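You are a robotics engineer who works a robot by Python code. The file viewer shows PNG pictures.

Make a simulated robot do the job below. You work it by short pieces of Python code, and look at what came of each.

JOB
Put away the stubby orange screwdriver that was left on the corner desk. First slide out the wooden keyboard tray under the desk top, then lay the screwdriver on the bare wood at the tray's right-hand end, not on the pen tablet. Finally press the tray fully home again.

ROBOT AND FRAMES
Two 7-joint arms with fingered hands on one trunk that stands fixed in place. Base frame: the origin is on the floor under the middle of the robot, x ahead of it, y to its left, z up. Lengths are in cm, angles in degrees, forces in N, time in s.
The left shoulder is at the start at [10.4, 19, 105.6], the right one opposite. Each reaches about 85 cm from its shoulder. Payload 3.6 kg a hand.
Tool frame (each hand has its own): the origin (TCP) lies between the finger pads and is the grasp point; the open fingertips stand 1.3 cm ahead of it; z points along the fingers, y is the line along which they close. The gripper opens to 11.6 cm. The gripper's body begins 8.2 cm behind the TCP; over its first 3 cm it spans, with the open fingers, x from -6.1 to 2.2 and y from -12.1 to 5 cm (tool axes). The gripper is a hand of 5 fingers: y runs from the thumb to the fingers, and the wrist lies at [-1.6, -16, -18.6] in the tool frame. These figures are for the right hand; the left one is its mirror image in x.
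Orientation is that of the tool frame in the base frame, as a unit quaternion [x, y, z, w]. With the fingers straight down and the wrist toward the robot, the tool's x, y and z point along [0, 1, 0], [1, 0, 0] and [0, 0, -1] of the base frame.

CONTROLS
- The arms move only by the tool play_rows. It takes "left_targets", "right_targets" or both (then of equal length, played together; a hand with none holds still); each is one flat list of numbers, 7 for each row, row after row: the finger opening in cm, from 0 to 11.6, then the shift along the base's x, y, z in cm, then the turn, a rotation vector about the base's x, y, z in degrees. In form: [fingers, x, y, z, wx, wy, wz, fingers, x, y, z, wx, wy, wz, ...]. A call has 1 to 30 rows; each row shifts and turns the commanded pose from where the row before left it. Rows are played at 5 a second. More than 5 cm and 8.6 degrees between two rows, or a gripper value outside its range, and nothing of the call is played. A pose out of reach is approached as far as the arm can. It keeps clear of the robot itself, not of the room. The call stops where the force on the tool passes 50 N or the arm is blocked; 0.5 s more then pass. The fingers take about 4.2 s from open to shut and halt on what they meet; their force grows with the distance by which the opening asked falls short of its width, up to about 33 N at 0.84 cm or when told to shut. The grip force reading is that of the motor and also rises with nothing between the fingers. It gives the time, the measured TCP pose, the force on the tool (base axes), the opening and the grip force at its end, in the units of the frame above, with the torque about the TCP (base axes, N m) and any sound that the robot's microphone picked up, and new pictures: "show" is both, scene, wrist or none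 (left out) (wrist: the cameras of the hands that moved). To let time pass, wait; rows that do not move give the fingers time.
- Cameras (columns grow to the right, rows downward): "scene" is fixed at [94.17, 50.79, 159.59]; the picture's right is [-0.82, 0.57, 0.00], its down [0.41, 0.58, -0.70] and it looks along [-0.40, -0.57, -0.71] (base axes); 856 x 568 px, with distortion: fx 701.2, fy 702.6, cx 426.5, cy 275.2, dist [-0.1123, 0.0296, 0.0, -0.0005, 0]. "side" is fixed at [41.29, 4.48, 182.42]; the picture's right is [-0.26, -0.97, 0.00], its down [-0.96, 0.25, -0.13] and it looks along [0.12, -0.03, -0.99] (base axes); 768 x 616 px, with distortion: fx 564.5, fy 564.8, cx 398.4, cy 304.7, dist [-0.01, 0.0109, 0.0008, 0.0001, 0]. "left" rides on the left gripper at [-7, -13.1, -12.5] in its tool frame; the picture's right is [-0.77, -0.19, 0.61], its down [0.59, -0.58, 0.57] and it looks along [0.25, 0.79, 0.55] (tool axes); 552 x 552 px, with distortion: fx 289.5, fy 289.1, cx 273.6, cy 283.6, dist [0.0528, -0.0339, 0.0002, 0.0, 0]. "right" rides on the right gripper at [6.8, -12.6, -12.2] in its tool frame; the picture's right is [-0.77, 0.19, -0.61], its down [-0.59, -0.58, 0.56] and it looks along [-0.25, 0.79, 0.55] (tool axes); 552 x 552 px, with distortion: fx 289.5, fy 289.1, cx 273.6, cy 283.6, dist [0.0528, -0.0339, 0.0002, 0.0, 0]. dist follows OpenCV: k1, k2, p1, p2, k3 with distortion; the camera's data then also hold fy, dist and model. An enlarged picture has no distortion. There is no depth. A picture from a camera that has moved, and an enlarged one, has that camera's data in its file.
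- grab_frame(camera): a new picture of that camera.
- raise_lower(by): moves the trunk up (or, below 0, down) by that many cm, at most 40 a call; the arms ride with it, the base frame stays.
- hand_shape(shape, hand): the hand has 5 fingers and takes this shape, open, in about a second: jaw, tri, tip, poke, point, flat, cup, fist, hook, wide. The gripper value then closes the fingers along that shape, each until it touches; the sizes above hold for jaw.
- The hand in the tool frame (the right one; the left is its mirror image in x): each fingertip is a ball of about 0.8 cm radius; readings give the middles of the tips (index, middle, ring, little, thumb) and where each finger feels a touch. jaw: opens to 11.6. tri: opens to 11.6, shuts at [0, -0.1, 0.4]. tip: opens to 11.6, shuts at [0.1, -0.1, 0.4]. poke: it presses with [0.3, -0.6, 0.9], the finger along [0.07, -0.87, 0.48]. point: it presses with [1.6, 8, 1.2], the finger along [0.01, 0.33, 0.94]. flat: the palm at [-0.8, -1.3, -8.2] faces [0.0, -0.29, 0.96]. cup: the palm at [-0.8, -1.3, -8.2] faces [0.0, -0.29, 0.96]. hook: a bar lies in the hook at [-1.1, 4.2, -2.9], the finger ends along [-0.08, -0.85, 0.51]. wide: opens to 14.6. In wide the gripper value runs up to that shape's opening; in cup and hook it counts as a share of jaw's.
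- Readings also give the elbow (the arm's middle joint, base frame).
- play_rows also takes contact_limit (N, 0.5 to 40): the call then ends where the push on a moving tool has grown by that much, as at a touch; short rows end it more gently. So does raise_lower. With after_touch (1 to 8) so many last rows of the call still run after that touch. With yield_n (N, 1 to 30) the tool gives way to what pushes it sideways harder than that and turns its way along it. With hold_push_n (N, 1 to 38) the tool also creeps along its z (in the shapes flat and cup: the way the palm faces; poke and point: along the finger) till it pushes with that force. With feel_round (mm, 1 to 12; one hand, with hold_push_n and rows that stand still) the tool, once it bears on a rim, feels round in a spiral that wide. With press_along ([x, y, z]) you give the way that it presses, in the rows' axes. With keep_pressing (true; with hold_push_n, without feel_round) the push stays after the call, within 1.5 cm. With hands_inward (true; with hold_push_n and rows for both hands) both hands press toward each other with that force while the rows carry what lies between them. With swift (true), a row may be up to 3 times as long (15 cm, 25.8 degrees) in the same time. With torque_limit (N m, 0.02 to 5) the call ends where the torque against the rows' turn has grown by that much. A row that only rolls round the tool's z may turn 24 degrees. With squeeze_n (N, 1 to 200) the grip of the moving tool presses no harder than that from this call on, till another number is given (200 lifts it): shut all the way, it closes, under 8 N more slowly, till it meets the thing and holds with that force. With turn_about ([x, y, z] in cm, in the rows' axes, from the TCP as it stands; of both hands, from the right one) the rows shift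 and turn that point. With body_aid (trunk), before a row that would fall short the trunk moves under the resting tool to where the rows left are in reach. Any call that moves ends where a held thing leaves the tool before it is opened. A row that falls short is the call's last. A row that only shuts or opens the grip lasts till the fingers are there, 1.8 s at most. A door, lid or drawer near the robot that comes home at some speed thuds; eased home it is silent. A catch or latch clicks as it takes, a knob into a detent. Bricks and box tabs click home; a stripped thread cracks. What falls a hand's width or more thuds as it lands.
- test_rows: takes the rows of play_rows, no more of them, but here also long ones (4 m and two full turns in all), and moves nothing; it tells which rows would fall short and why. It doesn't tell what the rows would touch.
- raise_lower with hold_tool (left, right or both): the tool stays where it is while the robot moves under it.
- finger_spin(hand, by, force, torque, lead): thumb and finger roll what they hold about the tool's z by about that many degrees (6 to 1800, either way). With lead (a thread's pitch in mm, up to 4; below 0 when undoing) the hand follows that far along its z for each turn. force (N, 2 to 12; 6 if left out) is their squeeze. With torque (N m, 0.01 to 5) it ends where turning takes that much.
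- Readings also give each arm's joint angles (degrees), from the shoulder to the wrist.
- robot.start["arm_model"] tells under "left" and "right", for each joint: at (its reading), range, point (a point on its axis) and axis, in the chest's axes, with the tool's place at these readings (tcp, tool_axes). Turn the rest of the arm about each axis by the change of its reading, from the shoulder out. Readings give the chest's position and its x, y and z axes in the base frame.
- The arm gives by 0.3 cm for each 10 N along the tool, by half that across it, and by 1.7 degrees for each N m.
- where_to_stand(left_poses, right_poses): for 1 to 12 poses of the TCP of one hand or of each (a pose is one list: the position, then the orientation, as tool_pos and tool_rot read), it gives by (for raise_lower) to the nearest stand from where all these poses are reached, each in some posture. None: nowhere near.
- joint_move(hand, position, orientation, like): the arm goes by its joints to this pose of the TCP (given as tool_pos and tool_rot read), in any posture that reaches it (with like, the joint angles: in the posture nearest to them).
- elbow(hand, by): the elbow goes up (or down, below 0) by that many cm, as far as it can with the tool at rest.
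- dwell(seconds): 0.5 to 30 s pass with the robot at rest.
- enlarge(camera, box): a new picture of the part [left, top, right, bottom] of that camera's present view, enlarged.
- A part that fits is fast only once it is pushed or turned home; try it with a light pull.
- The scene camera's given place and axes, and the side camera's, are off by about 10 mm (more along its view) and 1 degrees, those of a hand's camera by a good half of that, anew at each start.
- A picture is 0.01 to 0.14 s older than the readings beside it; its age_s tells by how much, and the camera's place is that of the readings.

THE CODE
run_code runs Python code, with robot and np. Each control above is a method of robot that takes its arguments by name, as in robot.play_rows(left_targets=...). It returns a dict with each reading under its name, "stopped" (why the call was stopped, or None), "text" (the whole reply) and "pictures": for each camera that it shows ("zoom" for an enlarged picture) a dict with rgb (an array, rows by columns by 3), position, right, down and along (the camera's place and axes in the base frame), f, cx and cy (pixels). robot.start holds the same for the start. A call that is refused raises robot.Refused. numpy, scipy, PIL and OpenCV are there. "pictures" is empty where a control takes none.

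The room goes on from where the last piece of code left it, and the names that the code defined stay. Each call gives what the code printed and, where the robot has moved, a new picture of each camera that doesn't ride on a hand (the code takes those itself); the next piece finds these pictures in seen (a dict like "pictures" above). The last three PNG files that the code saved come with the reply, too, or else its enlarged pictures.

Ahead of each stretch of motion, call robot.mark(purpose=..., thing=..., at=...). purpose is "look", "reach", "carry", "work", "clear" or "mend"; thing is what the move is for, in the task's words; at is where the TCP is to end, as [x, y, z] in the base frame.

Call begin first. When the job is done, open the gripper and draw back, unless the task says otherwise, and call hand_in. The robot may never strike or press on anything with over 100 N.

Request:
begin()

```text
The code runs in /workdir/runs/start0.
t: 0.0
left_tool_pos: [53.21, 27.24, 105.37]
left_tool_rot: [0.707, 0.707, -0.001, 0.0]
left_force: [0.0, 0.4, -0.5]
left_wrist_torque: [0.0, -0.01, 0.01]
left_grip_width: 11.61
left_gripper_force: 0.1
left_shape: jaw
left_fingertips: [[-0.93, 6.6, 0.52], [0.98, 6.65, 0.52], [2.84, 6.64, -0.06], [4.45, 6.61, -1.99], [-0.04, -6.71, 0.38]]
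left_joint angles: [60.1, 62.1, 10.4, 122.2, 60.8, -114.8, 36.6]
left_elbow: [29.77, 42.83, 99.91]
right_tool_pos: [51.77, -26.42, 101.05]
right_tool_rot: [0.707, 0.707, 0.0, 0.0]
right_force: [0.0, 0.0, 0.1]
right_wrist_torque: [0.01, 0.01, -0.03]
right_grip_width: 11.6
right_gripper_force: 0.1
right_shape: jaw
right_fingertips: [[0.91, 6.64, 0.45], [-0.99, 6.59, 0.56], [-2.85, 6.62, 0.09], [-4.42, 6.55, -2.02], [0.05, -6.71, 0.35]]
right_joint angles: [47.4, 98.3, -6.2, 129.8, 76.5, -74.8, 54.6]
right_elbow: [17.31, -49.0, 111.49]
trunk travel left (down, up): [-24.7, 51.6]
chest position: [6.49, 0.03, 105.51]
chest axes: [[0.9762, 0.0002, -0.2169], [-0.0002, 1.0, 0.0], [0.2169, 0.0, 0.9762]]
at 0 s; pictures: scene, side
```

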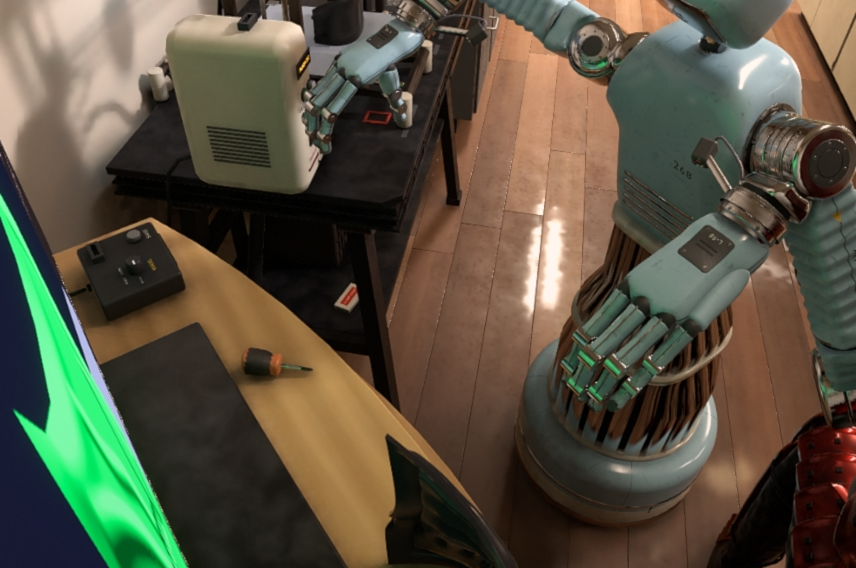

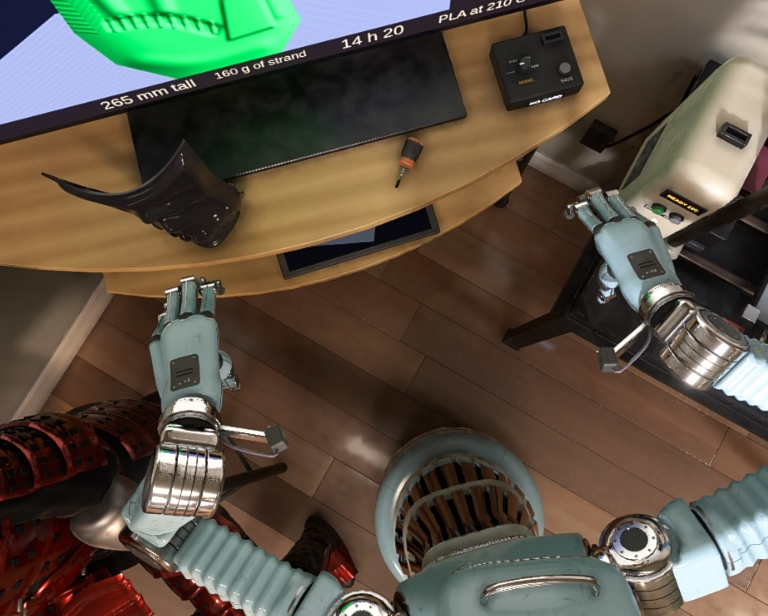

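```python
import cv2, json
from PIL import Image
print(robot.start.keys())
print(robot.start["arm_model"])
P={}
for c in ["scene","side","left","right"]:
    r=robot.grab_frame(camera=c)
    P[c]=r["pictures"][c]
    print(c,{k:v for k,v in P[c].items() if k!='rgb'})
Image.fromarray(P['left']['rgb']).save('l.png')
Image.fromarray(P['right']['rgb']).save('r.png')
```

```text
dict_keys(['stopped', 'text', 't', 'left_tool_pos', 'left_tool_rot', 'left_force', 'left_wrist_torque', 'left_grip_width', 'left_gripper_force', 'left_shape', 'left_fingertips', 'left_joint angles', 'left_elbow', 'right_tool_pos', 'right_tool_rot', 'right_force', 'right_wrist_torque', 'right_grip_width', 'right_gripper_force', 'right_shape', 'right_fingertips', 'right_joint angles', 'right_elbow', 'trunk travel left (down, up)', 'chest position', 'chest axes', 'pictures', 'arm_model'])
{'left': {'at': [60.1, 62.08, 10.41, 122.22, 60.83, -114.81, 36.57], 'range': [[-66.0, 170.0], [-23.0, 147.0], [-147.0, 147.0], [2.0, 144.0], [-164.0, 164.0], [-115.0, 115.0], [-172.0, 172.0]], 'point': [[1.96, 12.46, 0.01], [3.7, 18.97, 0.97], [9.45, 26.25, -0.23], [23.97, 42.83, -0.38], [26.02, 39.53, 8.48], [25.89, 28.94, 24.95], [30.68, 28.94, 22.24]], 'axis': [[0.0001, -0.9553, -0.2955], [0.4982, -0.2562, 0.8284], [-0.6142, -0.7786, 0.1286], [0.692, -0.6097, -0.3865], [0.0065, 0.5407, -0.8412], [-0.2931, -0.8032, -0.5186], [-0.8706, -0.0001, 0.492]], 'slides': [False, False, False, False, False, False, False], 'tcp': [45.56, 27.32, 10.23], 'tool_axes': [[-0.0002, 1.0, -0.0002], [0.9762, 0.0002, 0.2169], [0.2169, -0.0001, -0.9762]]}, 'right': {'at': [47.44, 98.29, -6.23, 129.8, 76.54, -74.78, 54.55], 'range': [[-66.0, 170.0], [-23.0, 147.0], [-147.0, 147.0], [2.0, 144.0], [-164.0, 164.0], [-115.0, 115.0], [-172.0,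 172.0]], 'point': [[1.96, -12.46, 0.01], [3.44, -19.07, 0.63], [4.51, -28.19, 2.43], [9.18, -48.86, 8.45], [15.49, -43.41, 13.34], [25.36, -28.01, 20.35], [30.14, -28.01, 17.64]], 'axis': [[-0.0001, -0.9553, 0.2955], [-0.6761, -0.2177, -0.704], [0.1139, -0.9748, 0.1921], [-0.6504, 0.073, 0.7561], [0.5041, 0.7861, 0.3577], [0.4012, -0.5799, 0.7091], [0.8703, -0.0001, -0.4925]], 'slides': [False, False, False, False, False, False, False], 'tcp': [45.02, -26.4, 5.62], 'tool_axes': [[0.0, 1.0, -0.0001], [0.9763, 0.0, 0.2164], [0.2164, -0.0001, -0.9763]]}}
scene {'position': array([ 94.17,  50.79, 159.59]), 'right': array([-0.8189,  0.5739,  0.    ]), 'down': array([ 0.4086,  0.5831, -0.7022]), 'along': array([-0.403, -0.575, -0.712]), 'f': 701.2, 'cx': 426.5, 'cy': 275.2, 'fy': 702.6, 'dist': array([-0.1123,  0.0296,  0.    , -0.0005,  0.    ]), 'model': 'radial', 'age_s': 0.113}
side {'position': array([ 41.29,   4.48, 182.42]), 'right': array([-0.2568, -0.9665,  0.    ]), 'down': array([-0.9586,  0.2547, -0.1273]), 'along': array([ 0.1231, -0.0327, -0.9919]), 'f': 564.5, 'cx': 398.4, 'cy': 304.7, 'fy': 564.8, 'dist': array([-0.01  ,  0.0109,  0.0008,  0.0001,  0.    ]), 'model': 'radial', 'age_s': 0.066}
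left {'position': array([ 40.06,  20.35, 118.11]), 'right': array([-0.1862, -0.7705, -0.6097]), 'down': array([-0.5773,  0.588 , -0.5667]), 'along': array([ 0.795 ,  0.2464, -0.5543]), 'f': 289.5, 'cx': 273.6, 'cy': 283.6, 'fy': 289.1, 'dist': array([ 0.0528, -0.0339,  0.0002,  0.    ,  0.    ]), 'model': 'radial', 'age_s': 0.037}
right {'position': array([ 39.15, -19.51, 113.39]), 'right': array([ 0.1885, -0.7693,  0.6105]), 'down': array([-0.577 , -0.5898, -0.5651]), 'along': array([ 0.7947, -0.2457, -0.555 ]), 'f': 289.5, 'cx': 273.6, 'cy': 283.6, 'fy': 289.1, 'dist': array([ 0.0528, -0.0339,  0.0002,  0.    ,  0.    ]), 'model': 'radial', 'age_s': 0.025}
at 0 s; pictures: l.png, r.png
```

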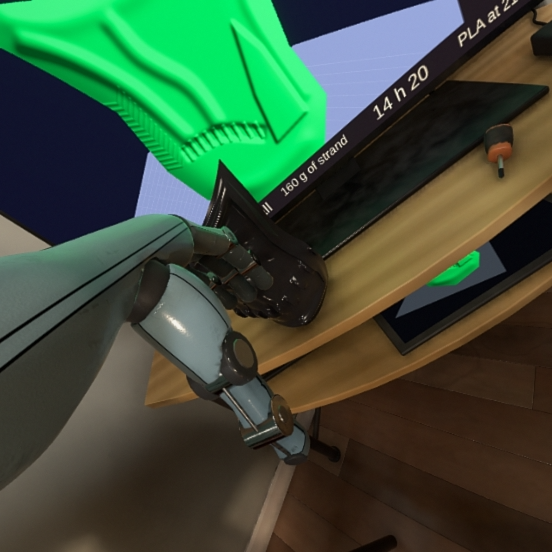

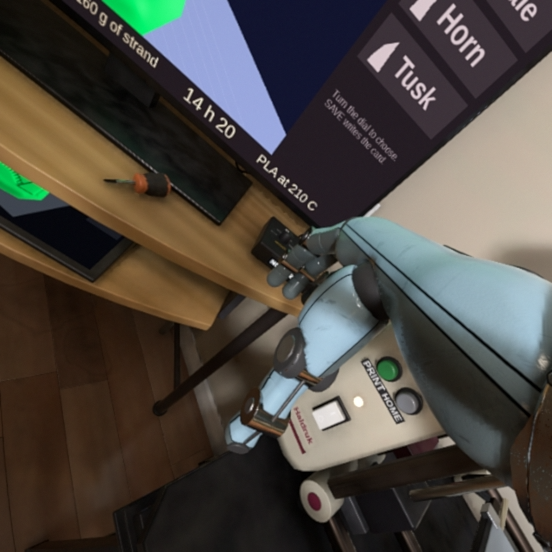

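```python
Z={}
def zoom(c,box,name):
    r=robot.enlarge(camera=c,box=box)
    p=r['pictures']['zoom']; Z[name]=p
    Image.fromarray(p['rgb']).save(name+'.png')
    print(name,p['rgb'].shape,{k:v for k,v in p.items() if k!='rgb'})
    return p
zoom('side',[340,100,560,280],'z1')
zoom('right',[0,140,280,380],'z2')
zoom('left',[330,90,552,400],'z3')
```

```text
z1 (614, 768, 3) {'position': array([ 41.29,   4.48, 182.42]), 'right': array([-0.2568, -0.9665,  0.    ]), 'down': array([-0.9586,  0.2547, -0.1273]), 'along': array([ 0.1231, -0.0327, -0.9919]), 'f': 1921.6, 'cx': 208.0, 'cy': 698.3, 'age_s': 0.066}
z2 (552, 552, 3) {'position': array([ 39.15, -19.51, 113.39]), 'right': array([ 0.1885, -0.7693,  0.6105]), 'down': array([-0.577 , -0.5898, -0.5651]), 'along': array([ 0.7947, -0.2457, -0.555 ]), 'f': 580.1, 'cx': 539.1, 'cy': 322.3, 'age_s': 0.025}
z3 (552, 552, 3) {'position': array([ 40.06,  20.35, 118.11]), 'right': array([-0.1862, -0.7705, -0.6097]), 'down': array([-0.5773,  0.588 , -0.5667]), 'along': array([ 0.795 ,  0.2464, -0.5543]), 'f': 519.4, 'cx': 25.5, 'cy': 344.7, 'age_s': 0.037}
at 0 s; pictures: z1.png, z2.png, z3.png
```

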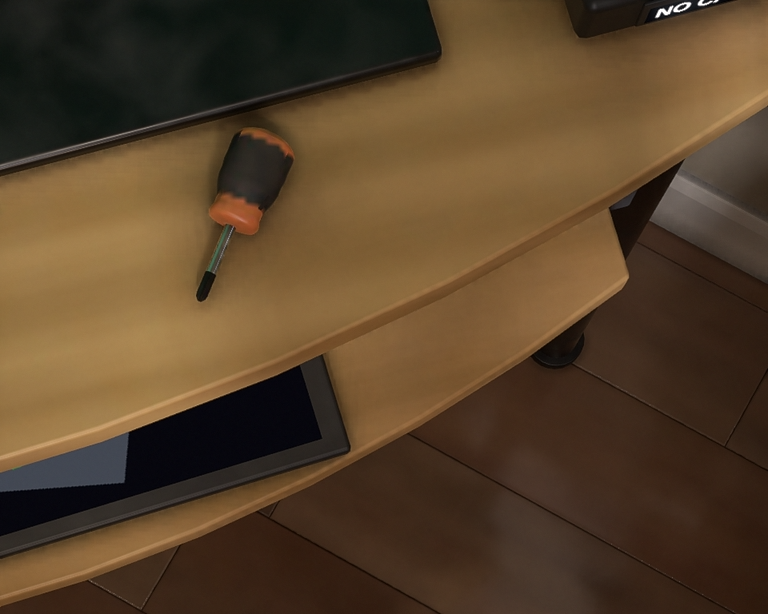

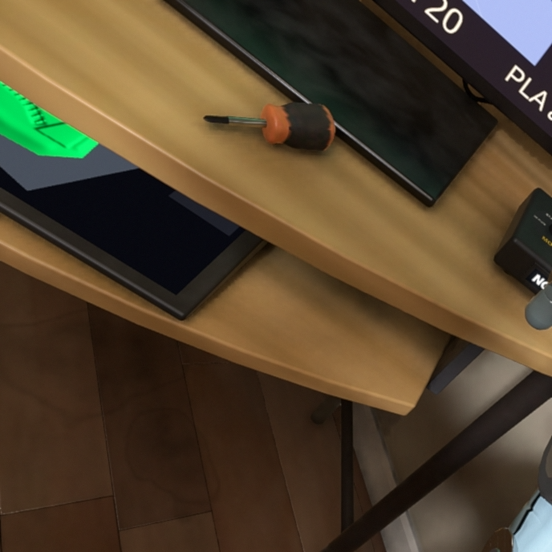

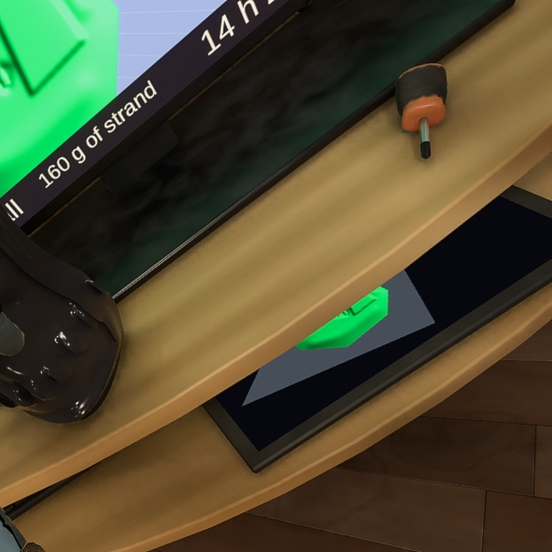

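```python
np.set_printoptions(precision=2,suppress=True)
def ray(p,u,v):
    if 'dist' in p and p.get('dist') is not None:
        K=np.array([[p['f'],0,p['cx']],[0,p.get('fy',p['f']),p['cy']],[0,0,1]])
        x,y=cv2.undistortPoints(np.array([[[u,v]]],float),K,np.array(p['dist'],float))[0,0]
    else:
        x=(u-p['cx'])/p['f']; y=(v-p['cy'])/p.get('fy',p['f'])
    d=p['right']*x+p['down']*y+p['along']
    return np.array(p['position'],float),d/np.linalg.norm(d)
def tri(obs):
    A=np.zeros((3,3));b=np.zeros(3);R=[]
    for p,u,v in obs:
        o,d=ray(p,u,v);M=np.eye(3)-np.outer(d,d);A+=M;b+=M@o;R.append((o,M))
    x=np.linalg.solve(A,b)
    return x,np.array([np.linalg.norm(M@(x-o)) for o,M in R])
def onz(p,u,v,z):
    o,d=ray(p,u,v);return o+d*(z-o[2])/d[2]
def proj(p,X):
    X=np.atleast_2d(X)-p['position']
    c=np.stack([X@p['right'],X@p['down'],X@p['along']],1)
    K=np.array([[p['f'],0,p['cx']],[0,p.get('fy',p['f']),p['cy']],[0,0,1]])
    return cv2.projectPoints(c,np.zeros(3),np.zeros(3),K,np.array(p.get('dist',np.zeros(5)),float))[0][:,0]
print('tip',tri([(Z['z1'],200,299),(Z['z2'],205,118),(Z['z3'],426,157),(P['scene'],312,369)]))
print('tablet R corner',tri([(Z['z1'],350,451),(Z['z2'],183,316)]))
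print('tablet L corner',tri([(P['side'],283,279),(Z['z3'],256,470)]))
print('tray R corner',tri([(Z['z1'],628,277),(Z['z2'],412,404)]))
print('mat corner',tri([(Z['z1'],440,54),(Z['z2'],431,203),(P['scene'],197,322),(Z['z3'],514,2)]))
zoom('scene',[200,300,360,420],'z4')
zoom('side',[60,180,340,360],'z5')
zoom('right',[150,250,300,400],'z6')
```

```text
tip (array([74.47, -3.27, 85.11]), array([0.74, 0.17, 1.04, 0.43]))
tablet R corner (array([ 65.86, -10.34,  77.29]), array([0.09, 0.09]))
tablet L corner (array([65.32, 21.79, 75.28]), array([0.66, 0.66]))
tray R corner (array([ 71.53, -27.77,  76.69]), array([0.61, 0.61]))
mat corner (array([ 84.  , -18.93,  85.28]), array([0.73, 0.4 , 0.94, 1.14]))
z4 (569, 856, 3) {'position': array([ 94.17,  50.79, 159.59]), 'right': array([-0.82,  0.57,  0.  ]), 'down': array([ 0.41,  0.58, -0.7 ]), 'along': array([-0.4 , -0.57, -0.71]), 'f': 3265.1, 'cx': 1118.6, 'cy': -115.3, 'age_s': 0.113}
z5 (614, 768, 3) {'position': array([ 41.29,   4.48, 182.42]), 'right': array([-0.26, -0.97,  0.  ]), 'down': array([-0.96,  0.25, -0.13]), 'along': array([ 0.12, -0.03, -0.99]), 'f': 1543.6, 'cx': 927.7, 'cy': 402.6, 'age_s': 0.066}
z6 (552, 552, 3) {'position': array([ 39.15, -19.51, 113.39]), 'right': array([ 0.19, -0.77,  0.61]), 'down': array([-0.58, -0.59, -0.57]), 'along': array([ 0.79, -0.25, -0.56]), 'f': 1071.2, 'cx': 453.8, 'cy': 124.3, 'age_s': 0.025}
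at 0 s; pictures: z4.png, z5.png, z6.png
```

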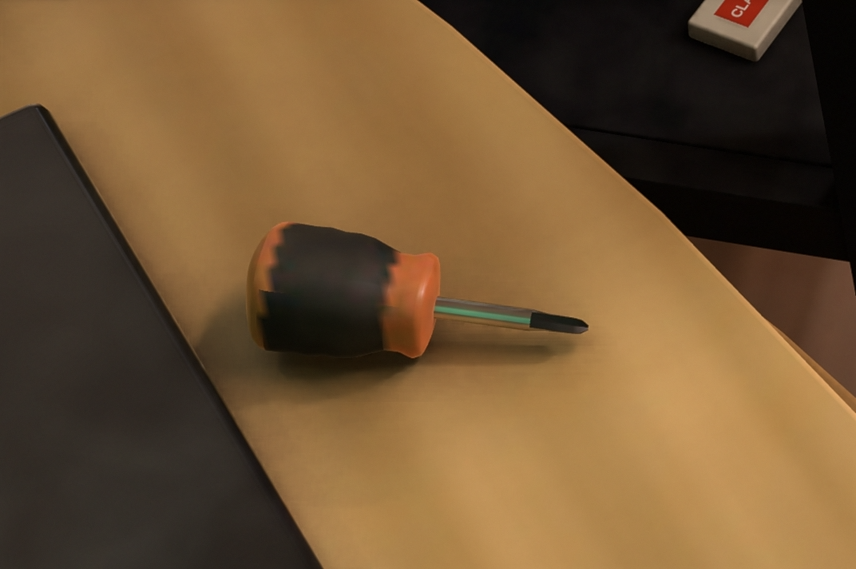

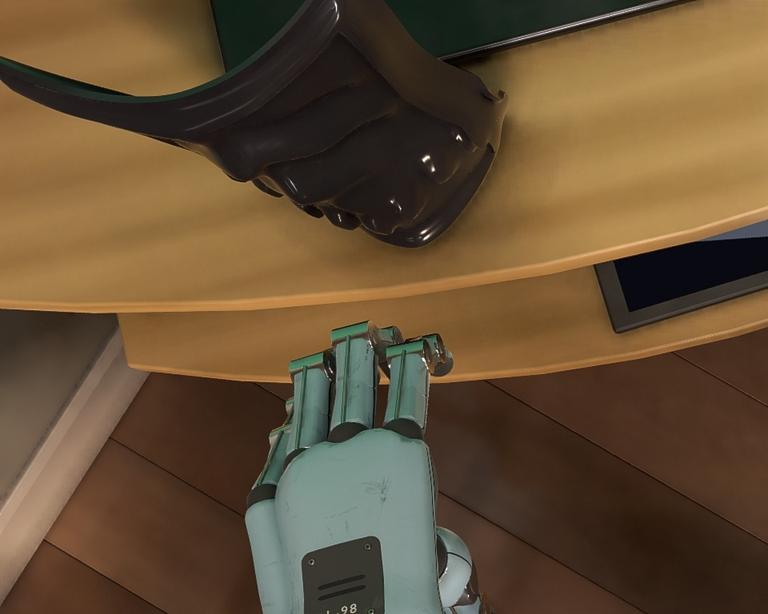

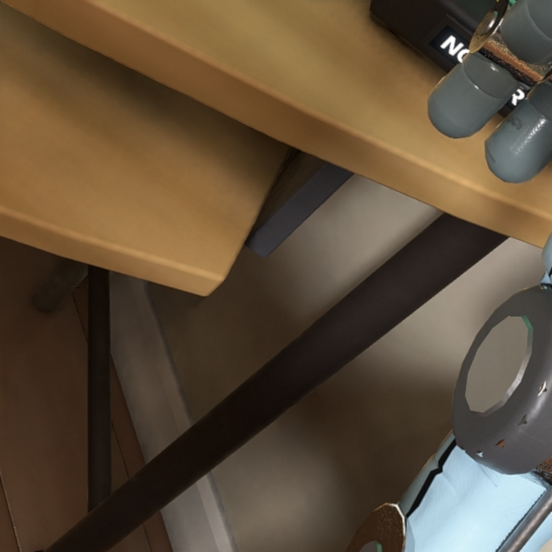

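```python
zoom('side',[0,350,340,616],'z7')
zoom('scene',[600,330,856,568],'z8')
zoom('side',[460,30,768,450],'z9')
```

```text
z7 (614, 768, 3) {'position': array([ 41.29,   4.48, 182.42]), 'right': array([-0.26, -0.97,  0.  ]), 'down': array([-0.96,  0.25, -0.13]), 'along': array([ 0.12, -0.03, -0.99]), 'f': 1271.8, 'cx': 899.6, 'cy': -94.6, 'age_s': 0.066}
z8 (569, 856, 3) {'position': array([ 94.17,  50.79, 159.59]), 'right': array([-0.82,  0.57,  0.  ]), 'down': array([ 0.41,  0.58, -0.7 ]), 'along': array([-0.4 , -0.57, -0.71]), 'f': 1561.0, 'cx': -187.8, 'cy': -122.8, 'age_s': 0.113}
z9 (614, 768, 3) {'position': array([ 41.29,   4.48, 182.42]), 'right': array([-0.26, -0.97,  0.  ]), 'down': array([-0.96,  0.25, -0.13]), 'along': array([ 0.12, -0.03, -0.99]), 'f': 824.2, 'cx': 183.7, 'cy': 402.1, 'age_s': 0.066}
at 0 s; pictures: z7.png, z8.png, z9.png
```

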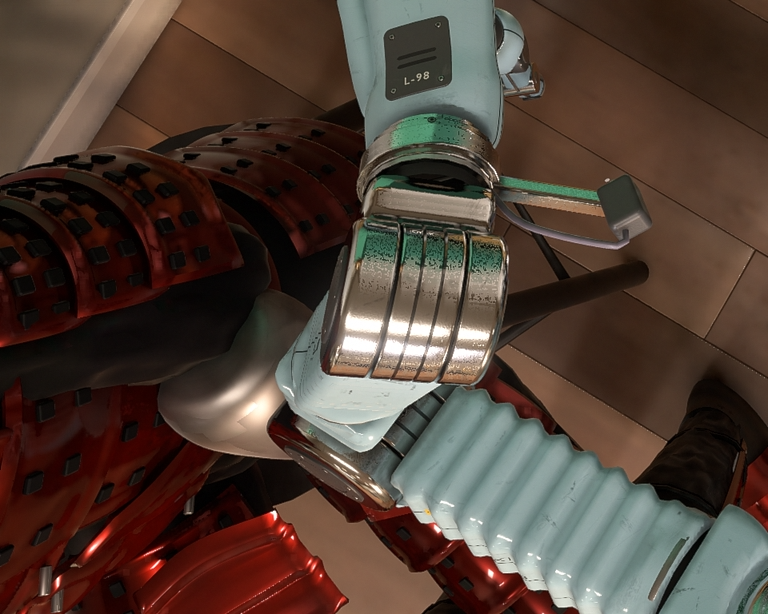

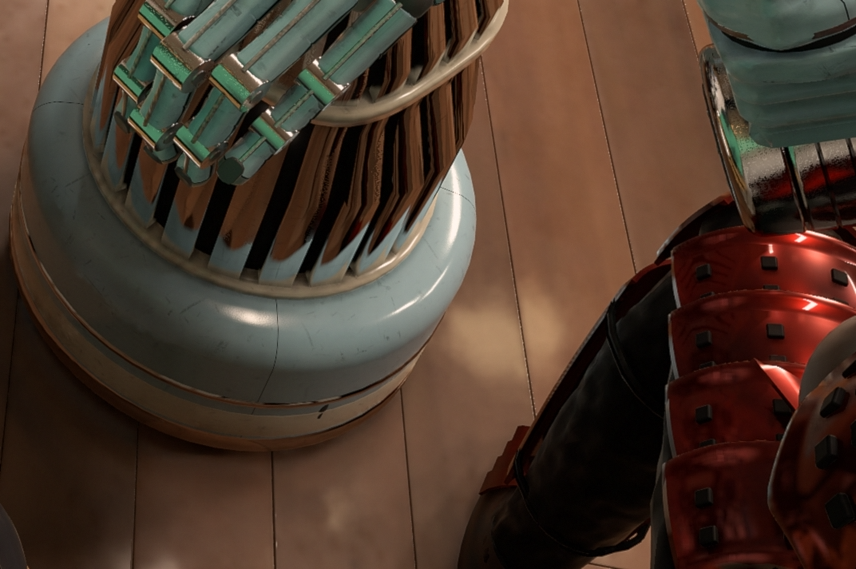

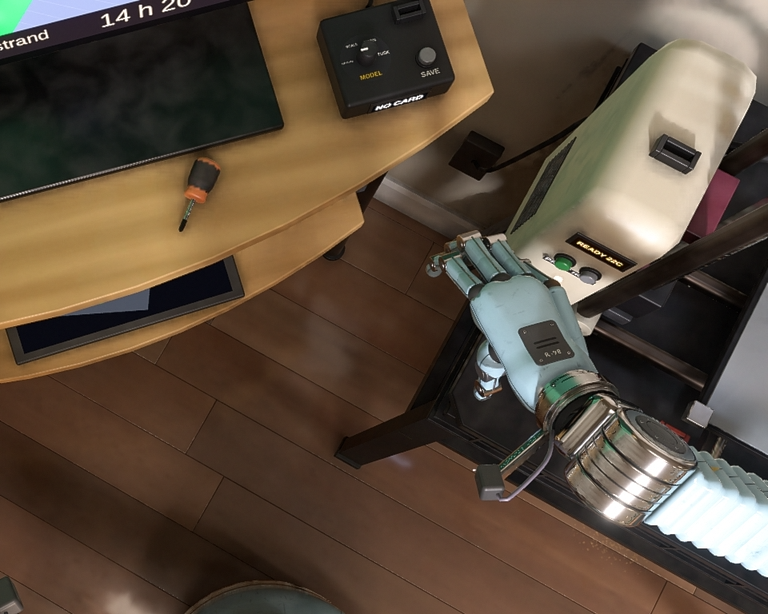

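```python
zoom('scene',[40,180,250,340],'z10')
zoom('scene',[90,0,470,270],'z11')
zoom('right',[90,330,330,552],'z12')
```

```text
z10 (569, 856, 3) {'position': array([ 94.17,  50.79, 159.59]), 'right': array([-0.82,  0.57,  0.  ]), 'down': array([ 0.41,  0.58, -0.7 ]), 'along': array([-0.4 , -0.57, -0.71]), 'f': 2411.7, 'cx': 1421.8, 'cy': 338.3, 'age_s': 0.113}
z11 (569, 856, 3) {'position': array([ 94.17,  50.79, 159.59]), 'right': array([-0.82,  0.57,  0.  ]), 'down': array([ 0.41,  0.58, -0.7 ]), 'along': array([-0.4 , -0.57, -0.71]), 'f': 1417.4, 'cx': 737.6, 'cy': 578.9, 'age_s': 0.113}
z12 (552, 552, 3) {'position': array([ 39.15, -19.51, 113.39]), 'right': array([ 0.19, -0.77,  0.61]), 'down': array([-0.58, -0.59, -0.57]), 'along': array([ 0.79, -0.25, -0.56]), 'f': 673.5, 'cx': 421.1, 'cy': -85.4, 'age_s': 0.025}
at 0 s; pictures: z10.png, z11.png, z12.png
```

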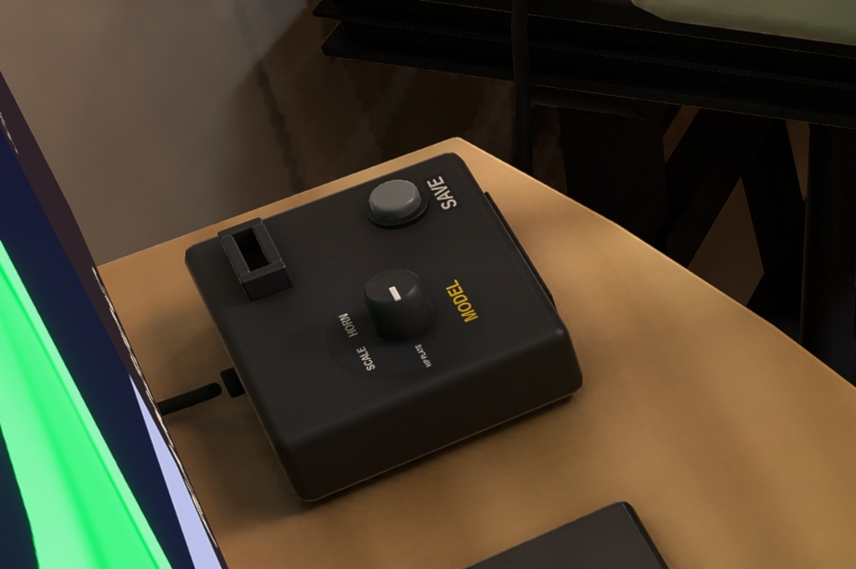

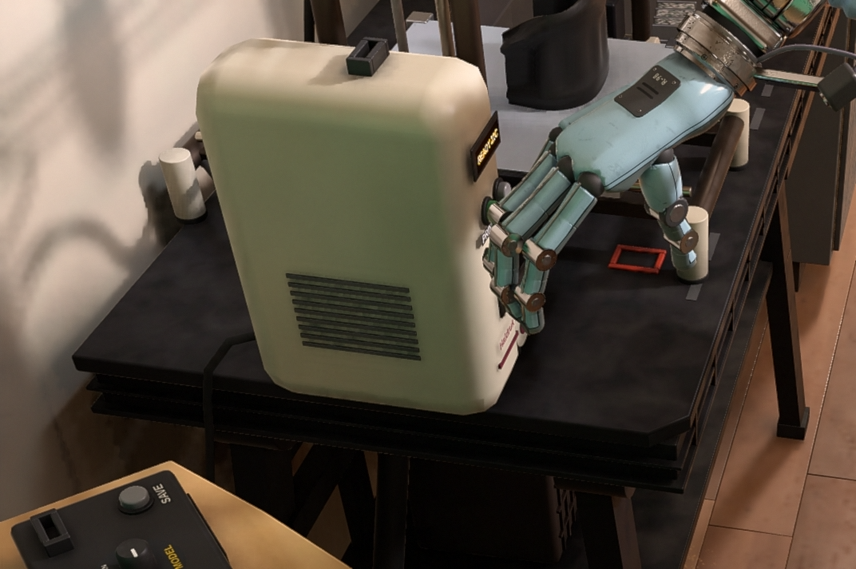

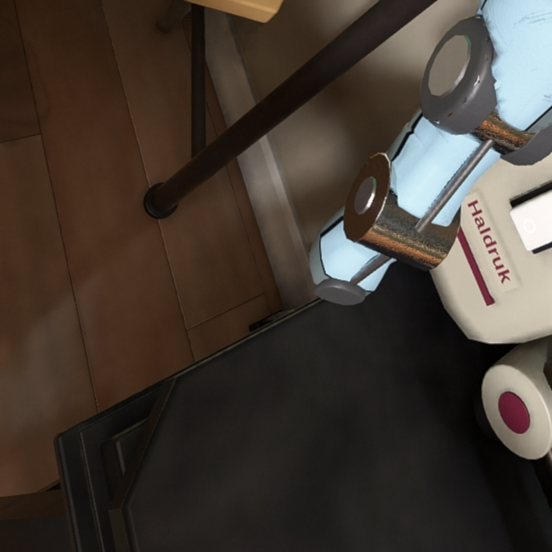

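```python
zoom('side',[470,10,630,140],'z13')
zoom('left',[130,300,430,552],'z14')
zoom('side',[490,180,730,400],'z15')
```

```text
z13 (614, 768, 3) {'position': array([ 41.29,   4.48, 182.42]), 'right': array([-0.26, -0.97,  0.  ]), 'down': array([-0.96,  0.25, -0.13]), 'along': array([ 0.12, -0.03, -0.99]), 'f': 2653.2, 'cx': -330.4, 'cy': 1389.3, 'age_s': 0.066}
z14 (552, 552, 3) {'position': array([ 40.06,  20.35, 118.11]), 'right': array([-0.19, -0.77, -0.61]), 'down': array([-0.58,  0.59, -0.57]), 'along': array([ 0.8 ,  0.25, -0.55]), 'f': 539.0, 'cx': 264.3, 'cy': 14.9, 'age_s': 0.037}
z15 (614, 768, 3) {'position': array([ 41.29,   4.48, 182.42]), 'right': array([-0.26, -0.97,  0.  ]), 'down': array([-0.96,  0.25, -0.13]), 'along': array([ 0.12, -0.03, -0.99]), 'f': 1573.4, 'cx': -207.1, 'cy': 348.7, 'age_s': 0.066}
at 0 s; pictures: z13.png, z14.png, z15.png
```

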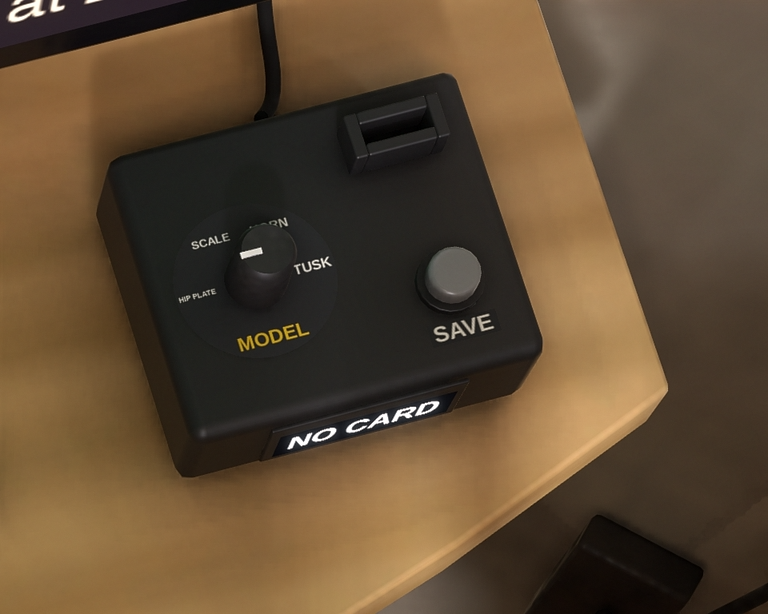

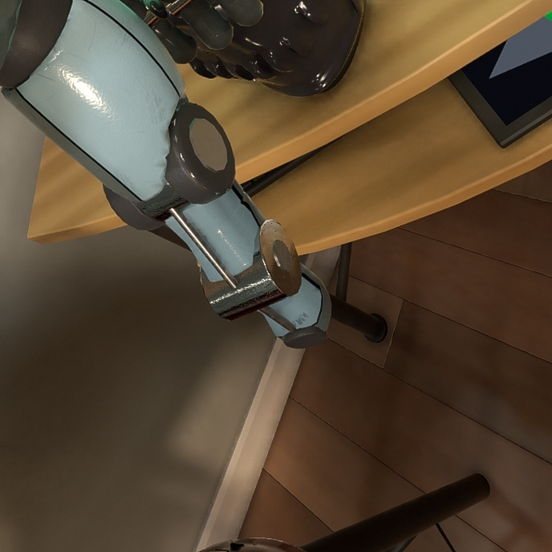

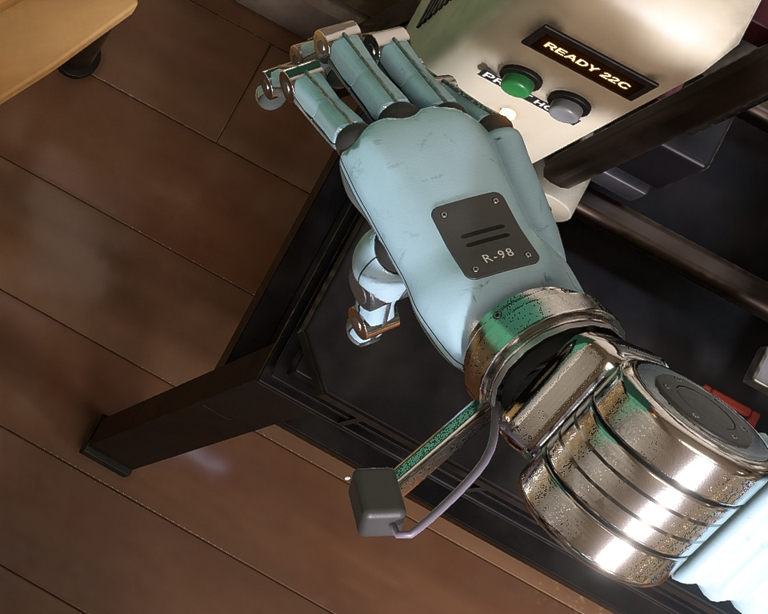

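```python
from scipy.spatial.transform import Rotation as Rot
from scipy.optimize import least_squares
camof={'z1':'side','z2':'right','z3':'left','z4':'scene','z5':'side','z6':'right','z7':'side','z8':'scene','z9':'side','z10':'scene','z11':'scene','z12':'right','z13':'side','z14':'left','z15':'side'}
for c in P: Z[c]=P[c]; camof[c]=c
OBS={
'tip':[('z4',587,327),('z1',200,299),('z2',205,118),('z3',426,157)],
'blk':[('z4',531,320),('z1',210,272),('z2',229,120),('z3',425,144)],
'junc':[('z4',434,307),('z1',230,226),('z2',267,122),('z3',423,121)],
'mat':[('z4',39,106),('z1',440,54),('z2',431,203),('z3',514,2)],
'deskR':[('z10',458,137),('z13',666,388)],
'save':[('z10',394,198),('z13',455,272)],
'dial':[('z10',394,293),('z13',251,253)],
'green':[('z15',516,81),('right',388,370)],
'grey':[('z15',566,108),('right',407,403)],
'led':[('z15',508,113),('right',358,402)],
'slot':[('z11',367,50),('z9',676,153)],
'footR':[('z1',558,346),('z12',160,201)],
'tabR':[('z1',350,451),('z2',183,314)],
'scrR':[('z1',322,438),('z2',173,290)],
'tabL':[('z5',615,332),('z3',255,469),('z14',502,145)],
'scrL':[('z5',629,312),('z3',260,451)],
'winR':[('z1',125,483),('z2',27,190),('z3',435,323)],
'trayR':[('z1',627,277),('z6',222,280)],
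'tblc':[('z15',259,379),('z12',56,436)],
'tblc2':[('z15',300,333),('z12',176,378),('z11',651,433)],
'tblc3':[('z15',327,393),('z12',131,509),('z11',690,417)],
'stool':[('z7',643,272),('z14',483,486)],
}
cams=['scene','side','left','right']
def corr(p,x):
    q=dict(p); B=np.stack([p['right'],p['down'],p['along']],1)
    B2=B@Rot.from_rotvec(np.radians(x[3:])).as_matrix()
    q['position']=p['position']+B@x[:3]; q['right'],q['down'],q['along']=B2.T
    return q
def BA(OBS,extra=None):
    names=list(OBS)
    X0=np.array([tri([(Z[n],u,v) for n,u,v in OBS[k]])[0] for k in names])
    def f(x):
        C={c:x[6*i:6*i+6] for i,c in enumerate(cams)};X=x[24:].reshape(-1,3);r=[]
        for c in cams:
            s=1 if c in('scene','side') else .55
            r+=list(C[c]/(s*np.array([.7,.7,1.2,.7,.7,.7])))
        for k,Xk in zip(names,X):
            for n,u,v in OBS[k]:
                q=corr(Z[n],C[camof[n]]); r+=list((proj(q,Xk)[0]-[u,v])/q['f']/(0.0012 if camof[n] in('scene','side') else 0.0025))
        if extra: r+=extra(dict(zip(names,X)))
        return np.array(r)
    s=least_squares(f,np.r_[np.zeros(24),X0.ravel()],loss='soft_l1')
    C={c:s.x[6*i:6*i+6] for i,c in enumerate(cams)};X=dict(zip(names,s.x[24:].reshape(-1,3)))
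    return C,X,s
ex=lambda X:[(X['tabR'][2]-X['tabL'][2])/.1,(X['scrR'][2]-X['scrL'][2])/.1,(X['scrR'][2]-X['winR'][2])/.1,(X['footR'][2]-1)/1]
C,X,s=BA(OBS,ex)
print(s.cost,C)
for k in X: print(k,X[k],tri([(corr(Z[n],C[camof[n]]),u,v) for n,u,v in OBS[k]])[1])
```

```text
16.391925805964984 {'scene': array([-0.21,  0.3 ,  0.96, -0.34, -0.13, -1.26]), 'side': array([ 1.08, -0.39,  0.6 ,  0.24, -1.37, -0.15]), 'left': array([-0.24,  0.24,  0.3 ,  0.61,  0.39, -0.25]), 'right': array([ 0.17, -0.01, -0.82,  0.12, -0.27,  0.14])}
tip [75.01 -2.56 85.03] [0.04 0.05 0.07 0.11]
blk [76.24 -3.5  85.17] [0.02 0.03 0.04 0.05]
junc [78.32 -5.12 85.51] [0.02 0.07 0.06 0.01]
mat [ 84.63 -18.36  85.09] [0.13 0.09 0.19 0.11]
deskR [ 82.76 -45.04  83.96] [0.02 0.02]
save [ 87.08 -36.46  88.86] [0.03 0.03]
dial [ 88.98 -28.84  90.5 ] [0. 0.]
green [ 56.25 -37.56 101.61] [0.03 0.03]
grey [ 54.26 -39.6  101.51] [0. 0.]
led [ 55.53 -38.79  97.09] [0.03 0.03]
slot [ 61.06 -44.44 112.54] [0.01 0.01]
footR [ 90.52 -40.21   1.03] [0.15 0.15]
tabR [67.56 -9.23 74.96] [0. 0.]
scrR [68.62 -7.62 75.26] [0.11 0.11]
tabL [66.27 22.28 74.95] [0.02 0.06 0.05]
scrL [67.35 20.97 75.25] [0. 0.]
winR [68.96  3.67 75.25] [0.04 0.05 0.05]
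trayR [ 73.85 -27.8   73.32] [0.04 0.04]
tblc [ 45.62 -27.48  75.84] [0.14 0.14]
tblc2 [ 47.66 -29.5   81.64] [0.11 0.07 0.07]
tblc3 [ 43.59 -30.    81.31] [0.01 0.05 0.05]
stool [ 37.24  15.06 135.05] [0.01 0.01]
at 0 s; pictures: none, as the robot has not moved
```

```python
ex=lambda X:[(X['tabR'][2]-X['tabL'][2])/.1,(X['scrR'][2]-X['scrL'][2])/.1,(X['scrR'][2]-X['winR'][2])/.1,(X['footR'][2]-1)/1,(X['stool'][2]-1)/1]
_tri=tri
def BA(OBS,extra=None,init={}):
    names=list(OBS)
    X0=np.array([init.get(k,tri([(Z[n],u,v) for n,u,v in OBS[k]])[0]) for k in names])
    def f(x):
        C={c:x[6*i:6*i+6] for i,c in enumerate(cams)};X=x[24:].reshape(-1,3);r=[]
        for c in cams:
            s=1 if c in('scene','side') else .55
            r+=list(C[c]/(s*np.array([.7,.7,1.2,.7,.7,.7])))
        for k,Xk in zip(names,X):
            for n,u,v in OBS[k]:
                q=corr(Z[n],C[camof[n]]); r+=list((proj(q,Xk)[0]-[u,v])/q['f']/(0.0012 if camof[n] in('scene','side') else 0.0025))
        if extra: r+=extra(dict(zip(names,X)))
        return np.array(r)
    s=least_squares(f,np.r_[np.zeros(24),X0.ravel()],loss='soft_l1')
    C={c:s.x[6*i:6*i+6] for i,c in enumerate(cams)};X=dict(zip(names,s.x[24:].reshape(-1,3)))
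    return C,X,s
C,X,s=BA(OBS,ex,{'stool':np.array([35,30,1.])})
print(s.cost,C)
for k in X: print(k,X[k])
cz=lambda n:corr(Z[n],C[camof[n]])
def ortho(p,z,xr,yr,sc,name):
    xs=np.arange(xr[1],xr[0],-1/sc);ys=np.arange(yr[1],yr[0],-1/sc)
    G=np.stack(np.meshgrid(xs,ys,indexing='ij'),-1).reshape(-1,2)
    uv=proj(p,np.c_[G,np.full(len(G),z)]).reshape(len(xs),len(ys),2).astype(np.float32)
    im=cv2.remap(p['rgb'],uv[...,0],uv[...,1],cv2.INTER_CUBIC).copy()
    ov=im.copy()
    for x in range(int(np.ceil(xr[0]/5)*5),int(xr[1])+1,5):
        r=int((xr[1]-x)*sc);cv2.line(ov,(0,r),(im.shape[1],r),(255,255,255),1)
    for y in range(int(np.ceil(yr[0]/5)*5),int(yr[1])+1,5):
        c=int((yr[1]-y)*sc);cv2.line(ov,(c,0),(c,im.shape[0]),(255,255,255),1)
    im=cv2.addWeighted(im,.8,ov,.2,0)
    for x in range(int(np.ceil(xr[0]/5)*5),int(xr[1])+1,5):
        cv2.putText(im,str(x),(0,int((xr[1]-x)*sc)),0,.4,(0,255,255),1)
    for y in range(int(np.ceil(yr[0]/5)*5),int(yr[1])+1,5):
        cv2.putText(im,str(y),(int((yr[1]-y)*sc),12),0,.4,(0,255,255),1)
    Image.fromarray(im).save(name)
ortho(cz('side'),74,(20,100),(-50,70),9,'o1.png')
for u,v in [(118,314),(129,362),(200,373),(280,377),(460,373),(560,361),(660,345),(768,321)]: print('tray',onz(cz('z5'),u,v,73.8))
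for u,v in [(0,587),(130,551),(270,499),(400,425),(520,349),(626,277),(610,210)]: print('tray',onz(cz('z1'),u,v,73.8))
for u,v in [(0,303),(130,305),(280,299),(420,285),(560,260),(768,208)]: print('desk',onz(cz('z5'),u,v,84))
for u,v in [(0,457),(130,416),(300,348),(450,277),(600,198),(768,90)]: print('desk',onz(cz('z1'),u,v,84))
```

```text
238.1767569671993 {'scene': array([-0.1 ,  0.37,  0.52, -0.57, -0.27, -1.  ]), 'side': array([ 0.69,  0.26,  0.45,  0.64, -1.2 ,  0.02]), 'left': array([-0.61, -0.36,  0.73, -0.36,  1.04, -0.26]), 'right': array([-0.1 ,  0.29, -0.77,  0.18,  0.07,  0.17])}
tip [75.34 -2.59 84.53]
blk [76.58 -3.54 84.69]
junc [78.68 -5.17 85.03]
mat [ 85.06 -18.51  84.55]
deskR [ 83.1  -45.6   83.37]
save [ 87.45 -36.89  88.38]
dial [ 89.36 -29.17  90.07]
green [ 56.17 -37.73 101.31]
grey [ 54.15 -39.77 101.21]
led [ 55.46 -38.98  96.77]
slot [ 61.01 -44.81 112.13]
footR [ 91.05 -40.78   0.69]
tabR [67.87 -9.32 74.29]
scrR [68.86 -7.73 74.76]
tabL [66.49 22.31 74.27]
scrL [67.52 21.02 74.74]
winR [69.18  3.58 74.76]
trayR [ 74.14 -28.08  72.79]
tblc [ 45.65 -27.66  75.2 ]
tblc2 [ 47.71 -29.74  80.89]
tblc3 [ 43.6  -30.25  80.51]
stool [56.59 52.53  1.27]
tray [77.39 57.   73.8 ]
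tray [73.72 56.87 73.8 ]
tray [71.61 52.05 73.8 ]
tray [69.83 46.52 73.8 ]
tray [66.78 33.93 73.8 ]
tray [65.77 26.8  73.8 ]
tray [65.05 19.61 73.8 ]
tray [64.75 11.72 73.8 ]
tray [65.43 12.1  73.8 ]
tray [65.54  4.35 73.8 ]
tray [66.41 -4.21 73.8 ]
tray [ 68.7  -12.61  73.8 ]
tray [ 71.27 -20.55  73.8 ]
tray [ 73.85 -27.7   73.8 ]
tray [ 78.02 -27.96  73.8 ]
desk [76.69 59.41 84.  ]
desk [74.33 51.11 84.  ]
desk [72.17 41.48 84.  ]
desk [70.7  32.39 84.  ]
desk [69.94 23.15 84.  ]
desk [69.79  9.17 84.  ]
desk [69.87  9.65 84.  ]
desk [70.24  2.5  84.  ]
desk [71.48 -7.09 84.  ]
desk [ 73.17 -15.77  84.  ]
desk [ 75.3  -24.63  84.  ]
desk [ 78.76 -34.98  84.  ]
at 0 s; pictures: o1.png
```

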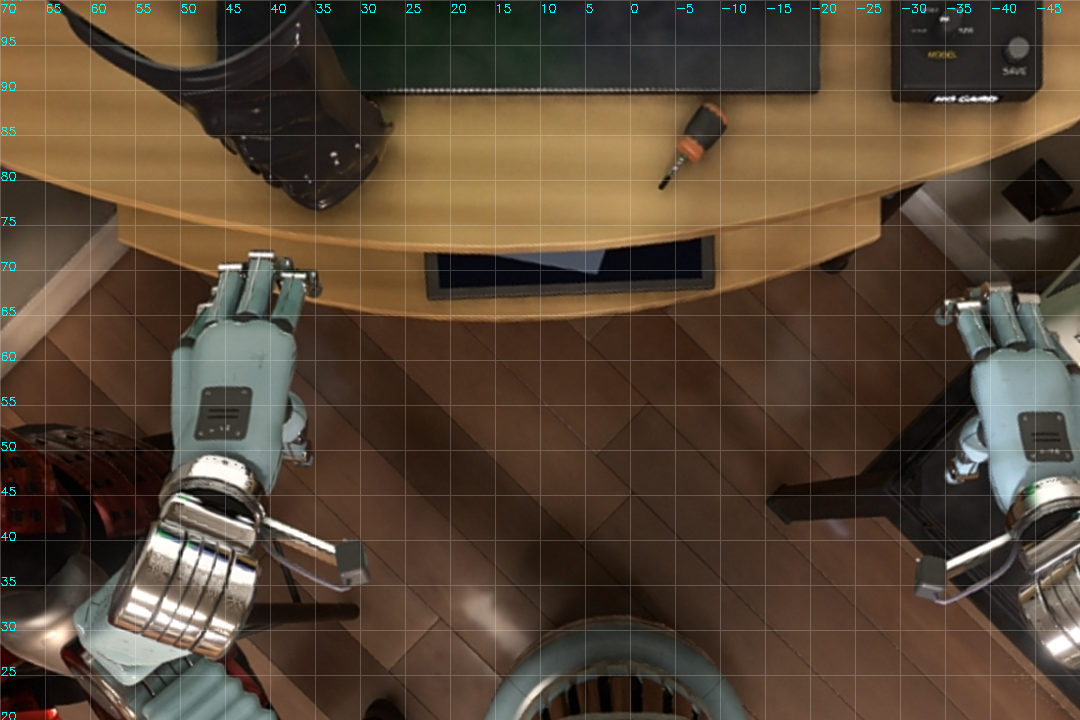

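```python
OBS.pop('stool',None)
ex=lambda X:[(X['tabR'][2]-X['tabL'][2])/.1,(X['scrR'][2]-X['scrL'][2])/.1,(X['scrR'][2]-X['winR'][2])/.1,(X['footR'][2]-1)/1]
C,X,s=BA(OBS,ex)
S=robot.start
def pose(r,h): return np.array(r[h+'_tool_pos'],float),Rot.from_quat(r[h+'_tool_rot'])
def tips(r,h):
    p,R=pose(r,h); return p+R.apply(np.array(r[h+'_fingertips']))
def draw(p,pts,col,im=None,rad=0.8):
    im=p['rgb'].copy() if im is None else im
    for x,uv in zip(pts,proj(p,pts)):
        d=(x-p['position'])@p['along']
        if d>0 and abs(uv).max()<5000: cv2.circle(im,(int(round(uv[0])),int(round(uv[1]))),max(1,int(rad*p['f']/d)),col,1)
    return im
zoom('scene',[540,320,660,420],'z16');camof['z16']='scene'
zoom('scene',[280,70,430,170],'z17');camof['z17']='scene'
ims=[]
for n,h in [('z15','right'),('z5','left'),('z16','left'),('z17','right'),('z12','right'),('z6','right'),('z14','left')]:
    im=draw(Z[n],tips(S,h),(255,0,0)); im=draw(cz(n),tips(S,h),(255,255,0),im); ims.append(im)
Image.fromarray(np.hstack(ims[:2])).save('a.png');Image.fromarray(np.hstack(ims[2:4])).save('b.png');Image.fromarray(np.hstack(ims[4:])).save('c.png')
```

```text
z16 (569, 856, 3) {'position': array([ 94.17,  50.79, 159.59]), 'right': array([-0.82,  0.57,  0.  ]), 'down': array([ 0.41,  0.58, -0.7 ]), 'along': array([-0.4 , -0.57, -0.71]), 'f': 3899.1, 'cx': -549.6, 'cy': -249.6, 'age_s': 0.113}
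z17 (569, 856, 3) {'position': array([ 94.17,  50.79, 159.59]), 'right': array([-0.82,  0.57,  0.  ]), 'down': array([ 0.41,  0.58, -0.7 ]), 'along': array([-0.4 , -0.57, -0.71]), 'f': 3889.1, 'cx': 829.8, 'cy': 1152.0, 'age_s': 0.113}
at 0 s; pictures: a.png, b.png, c.png
```

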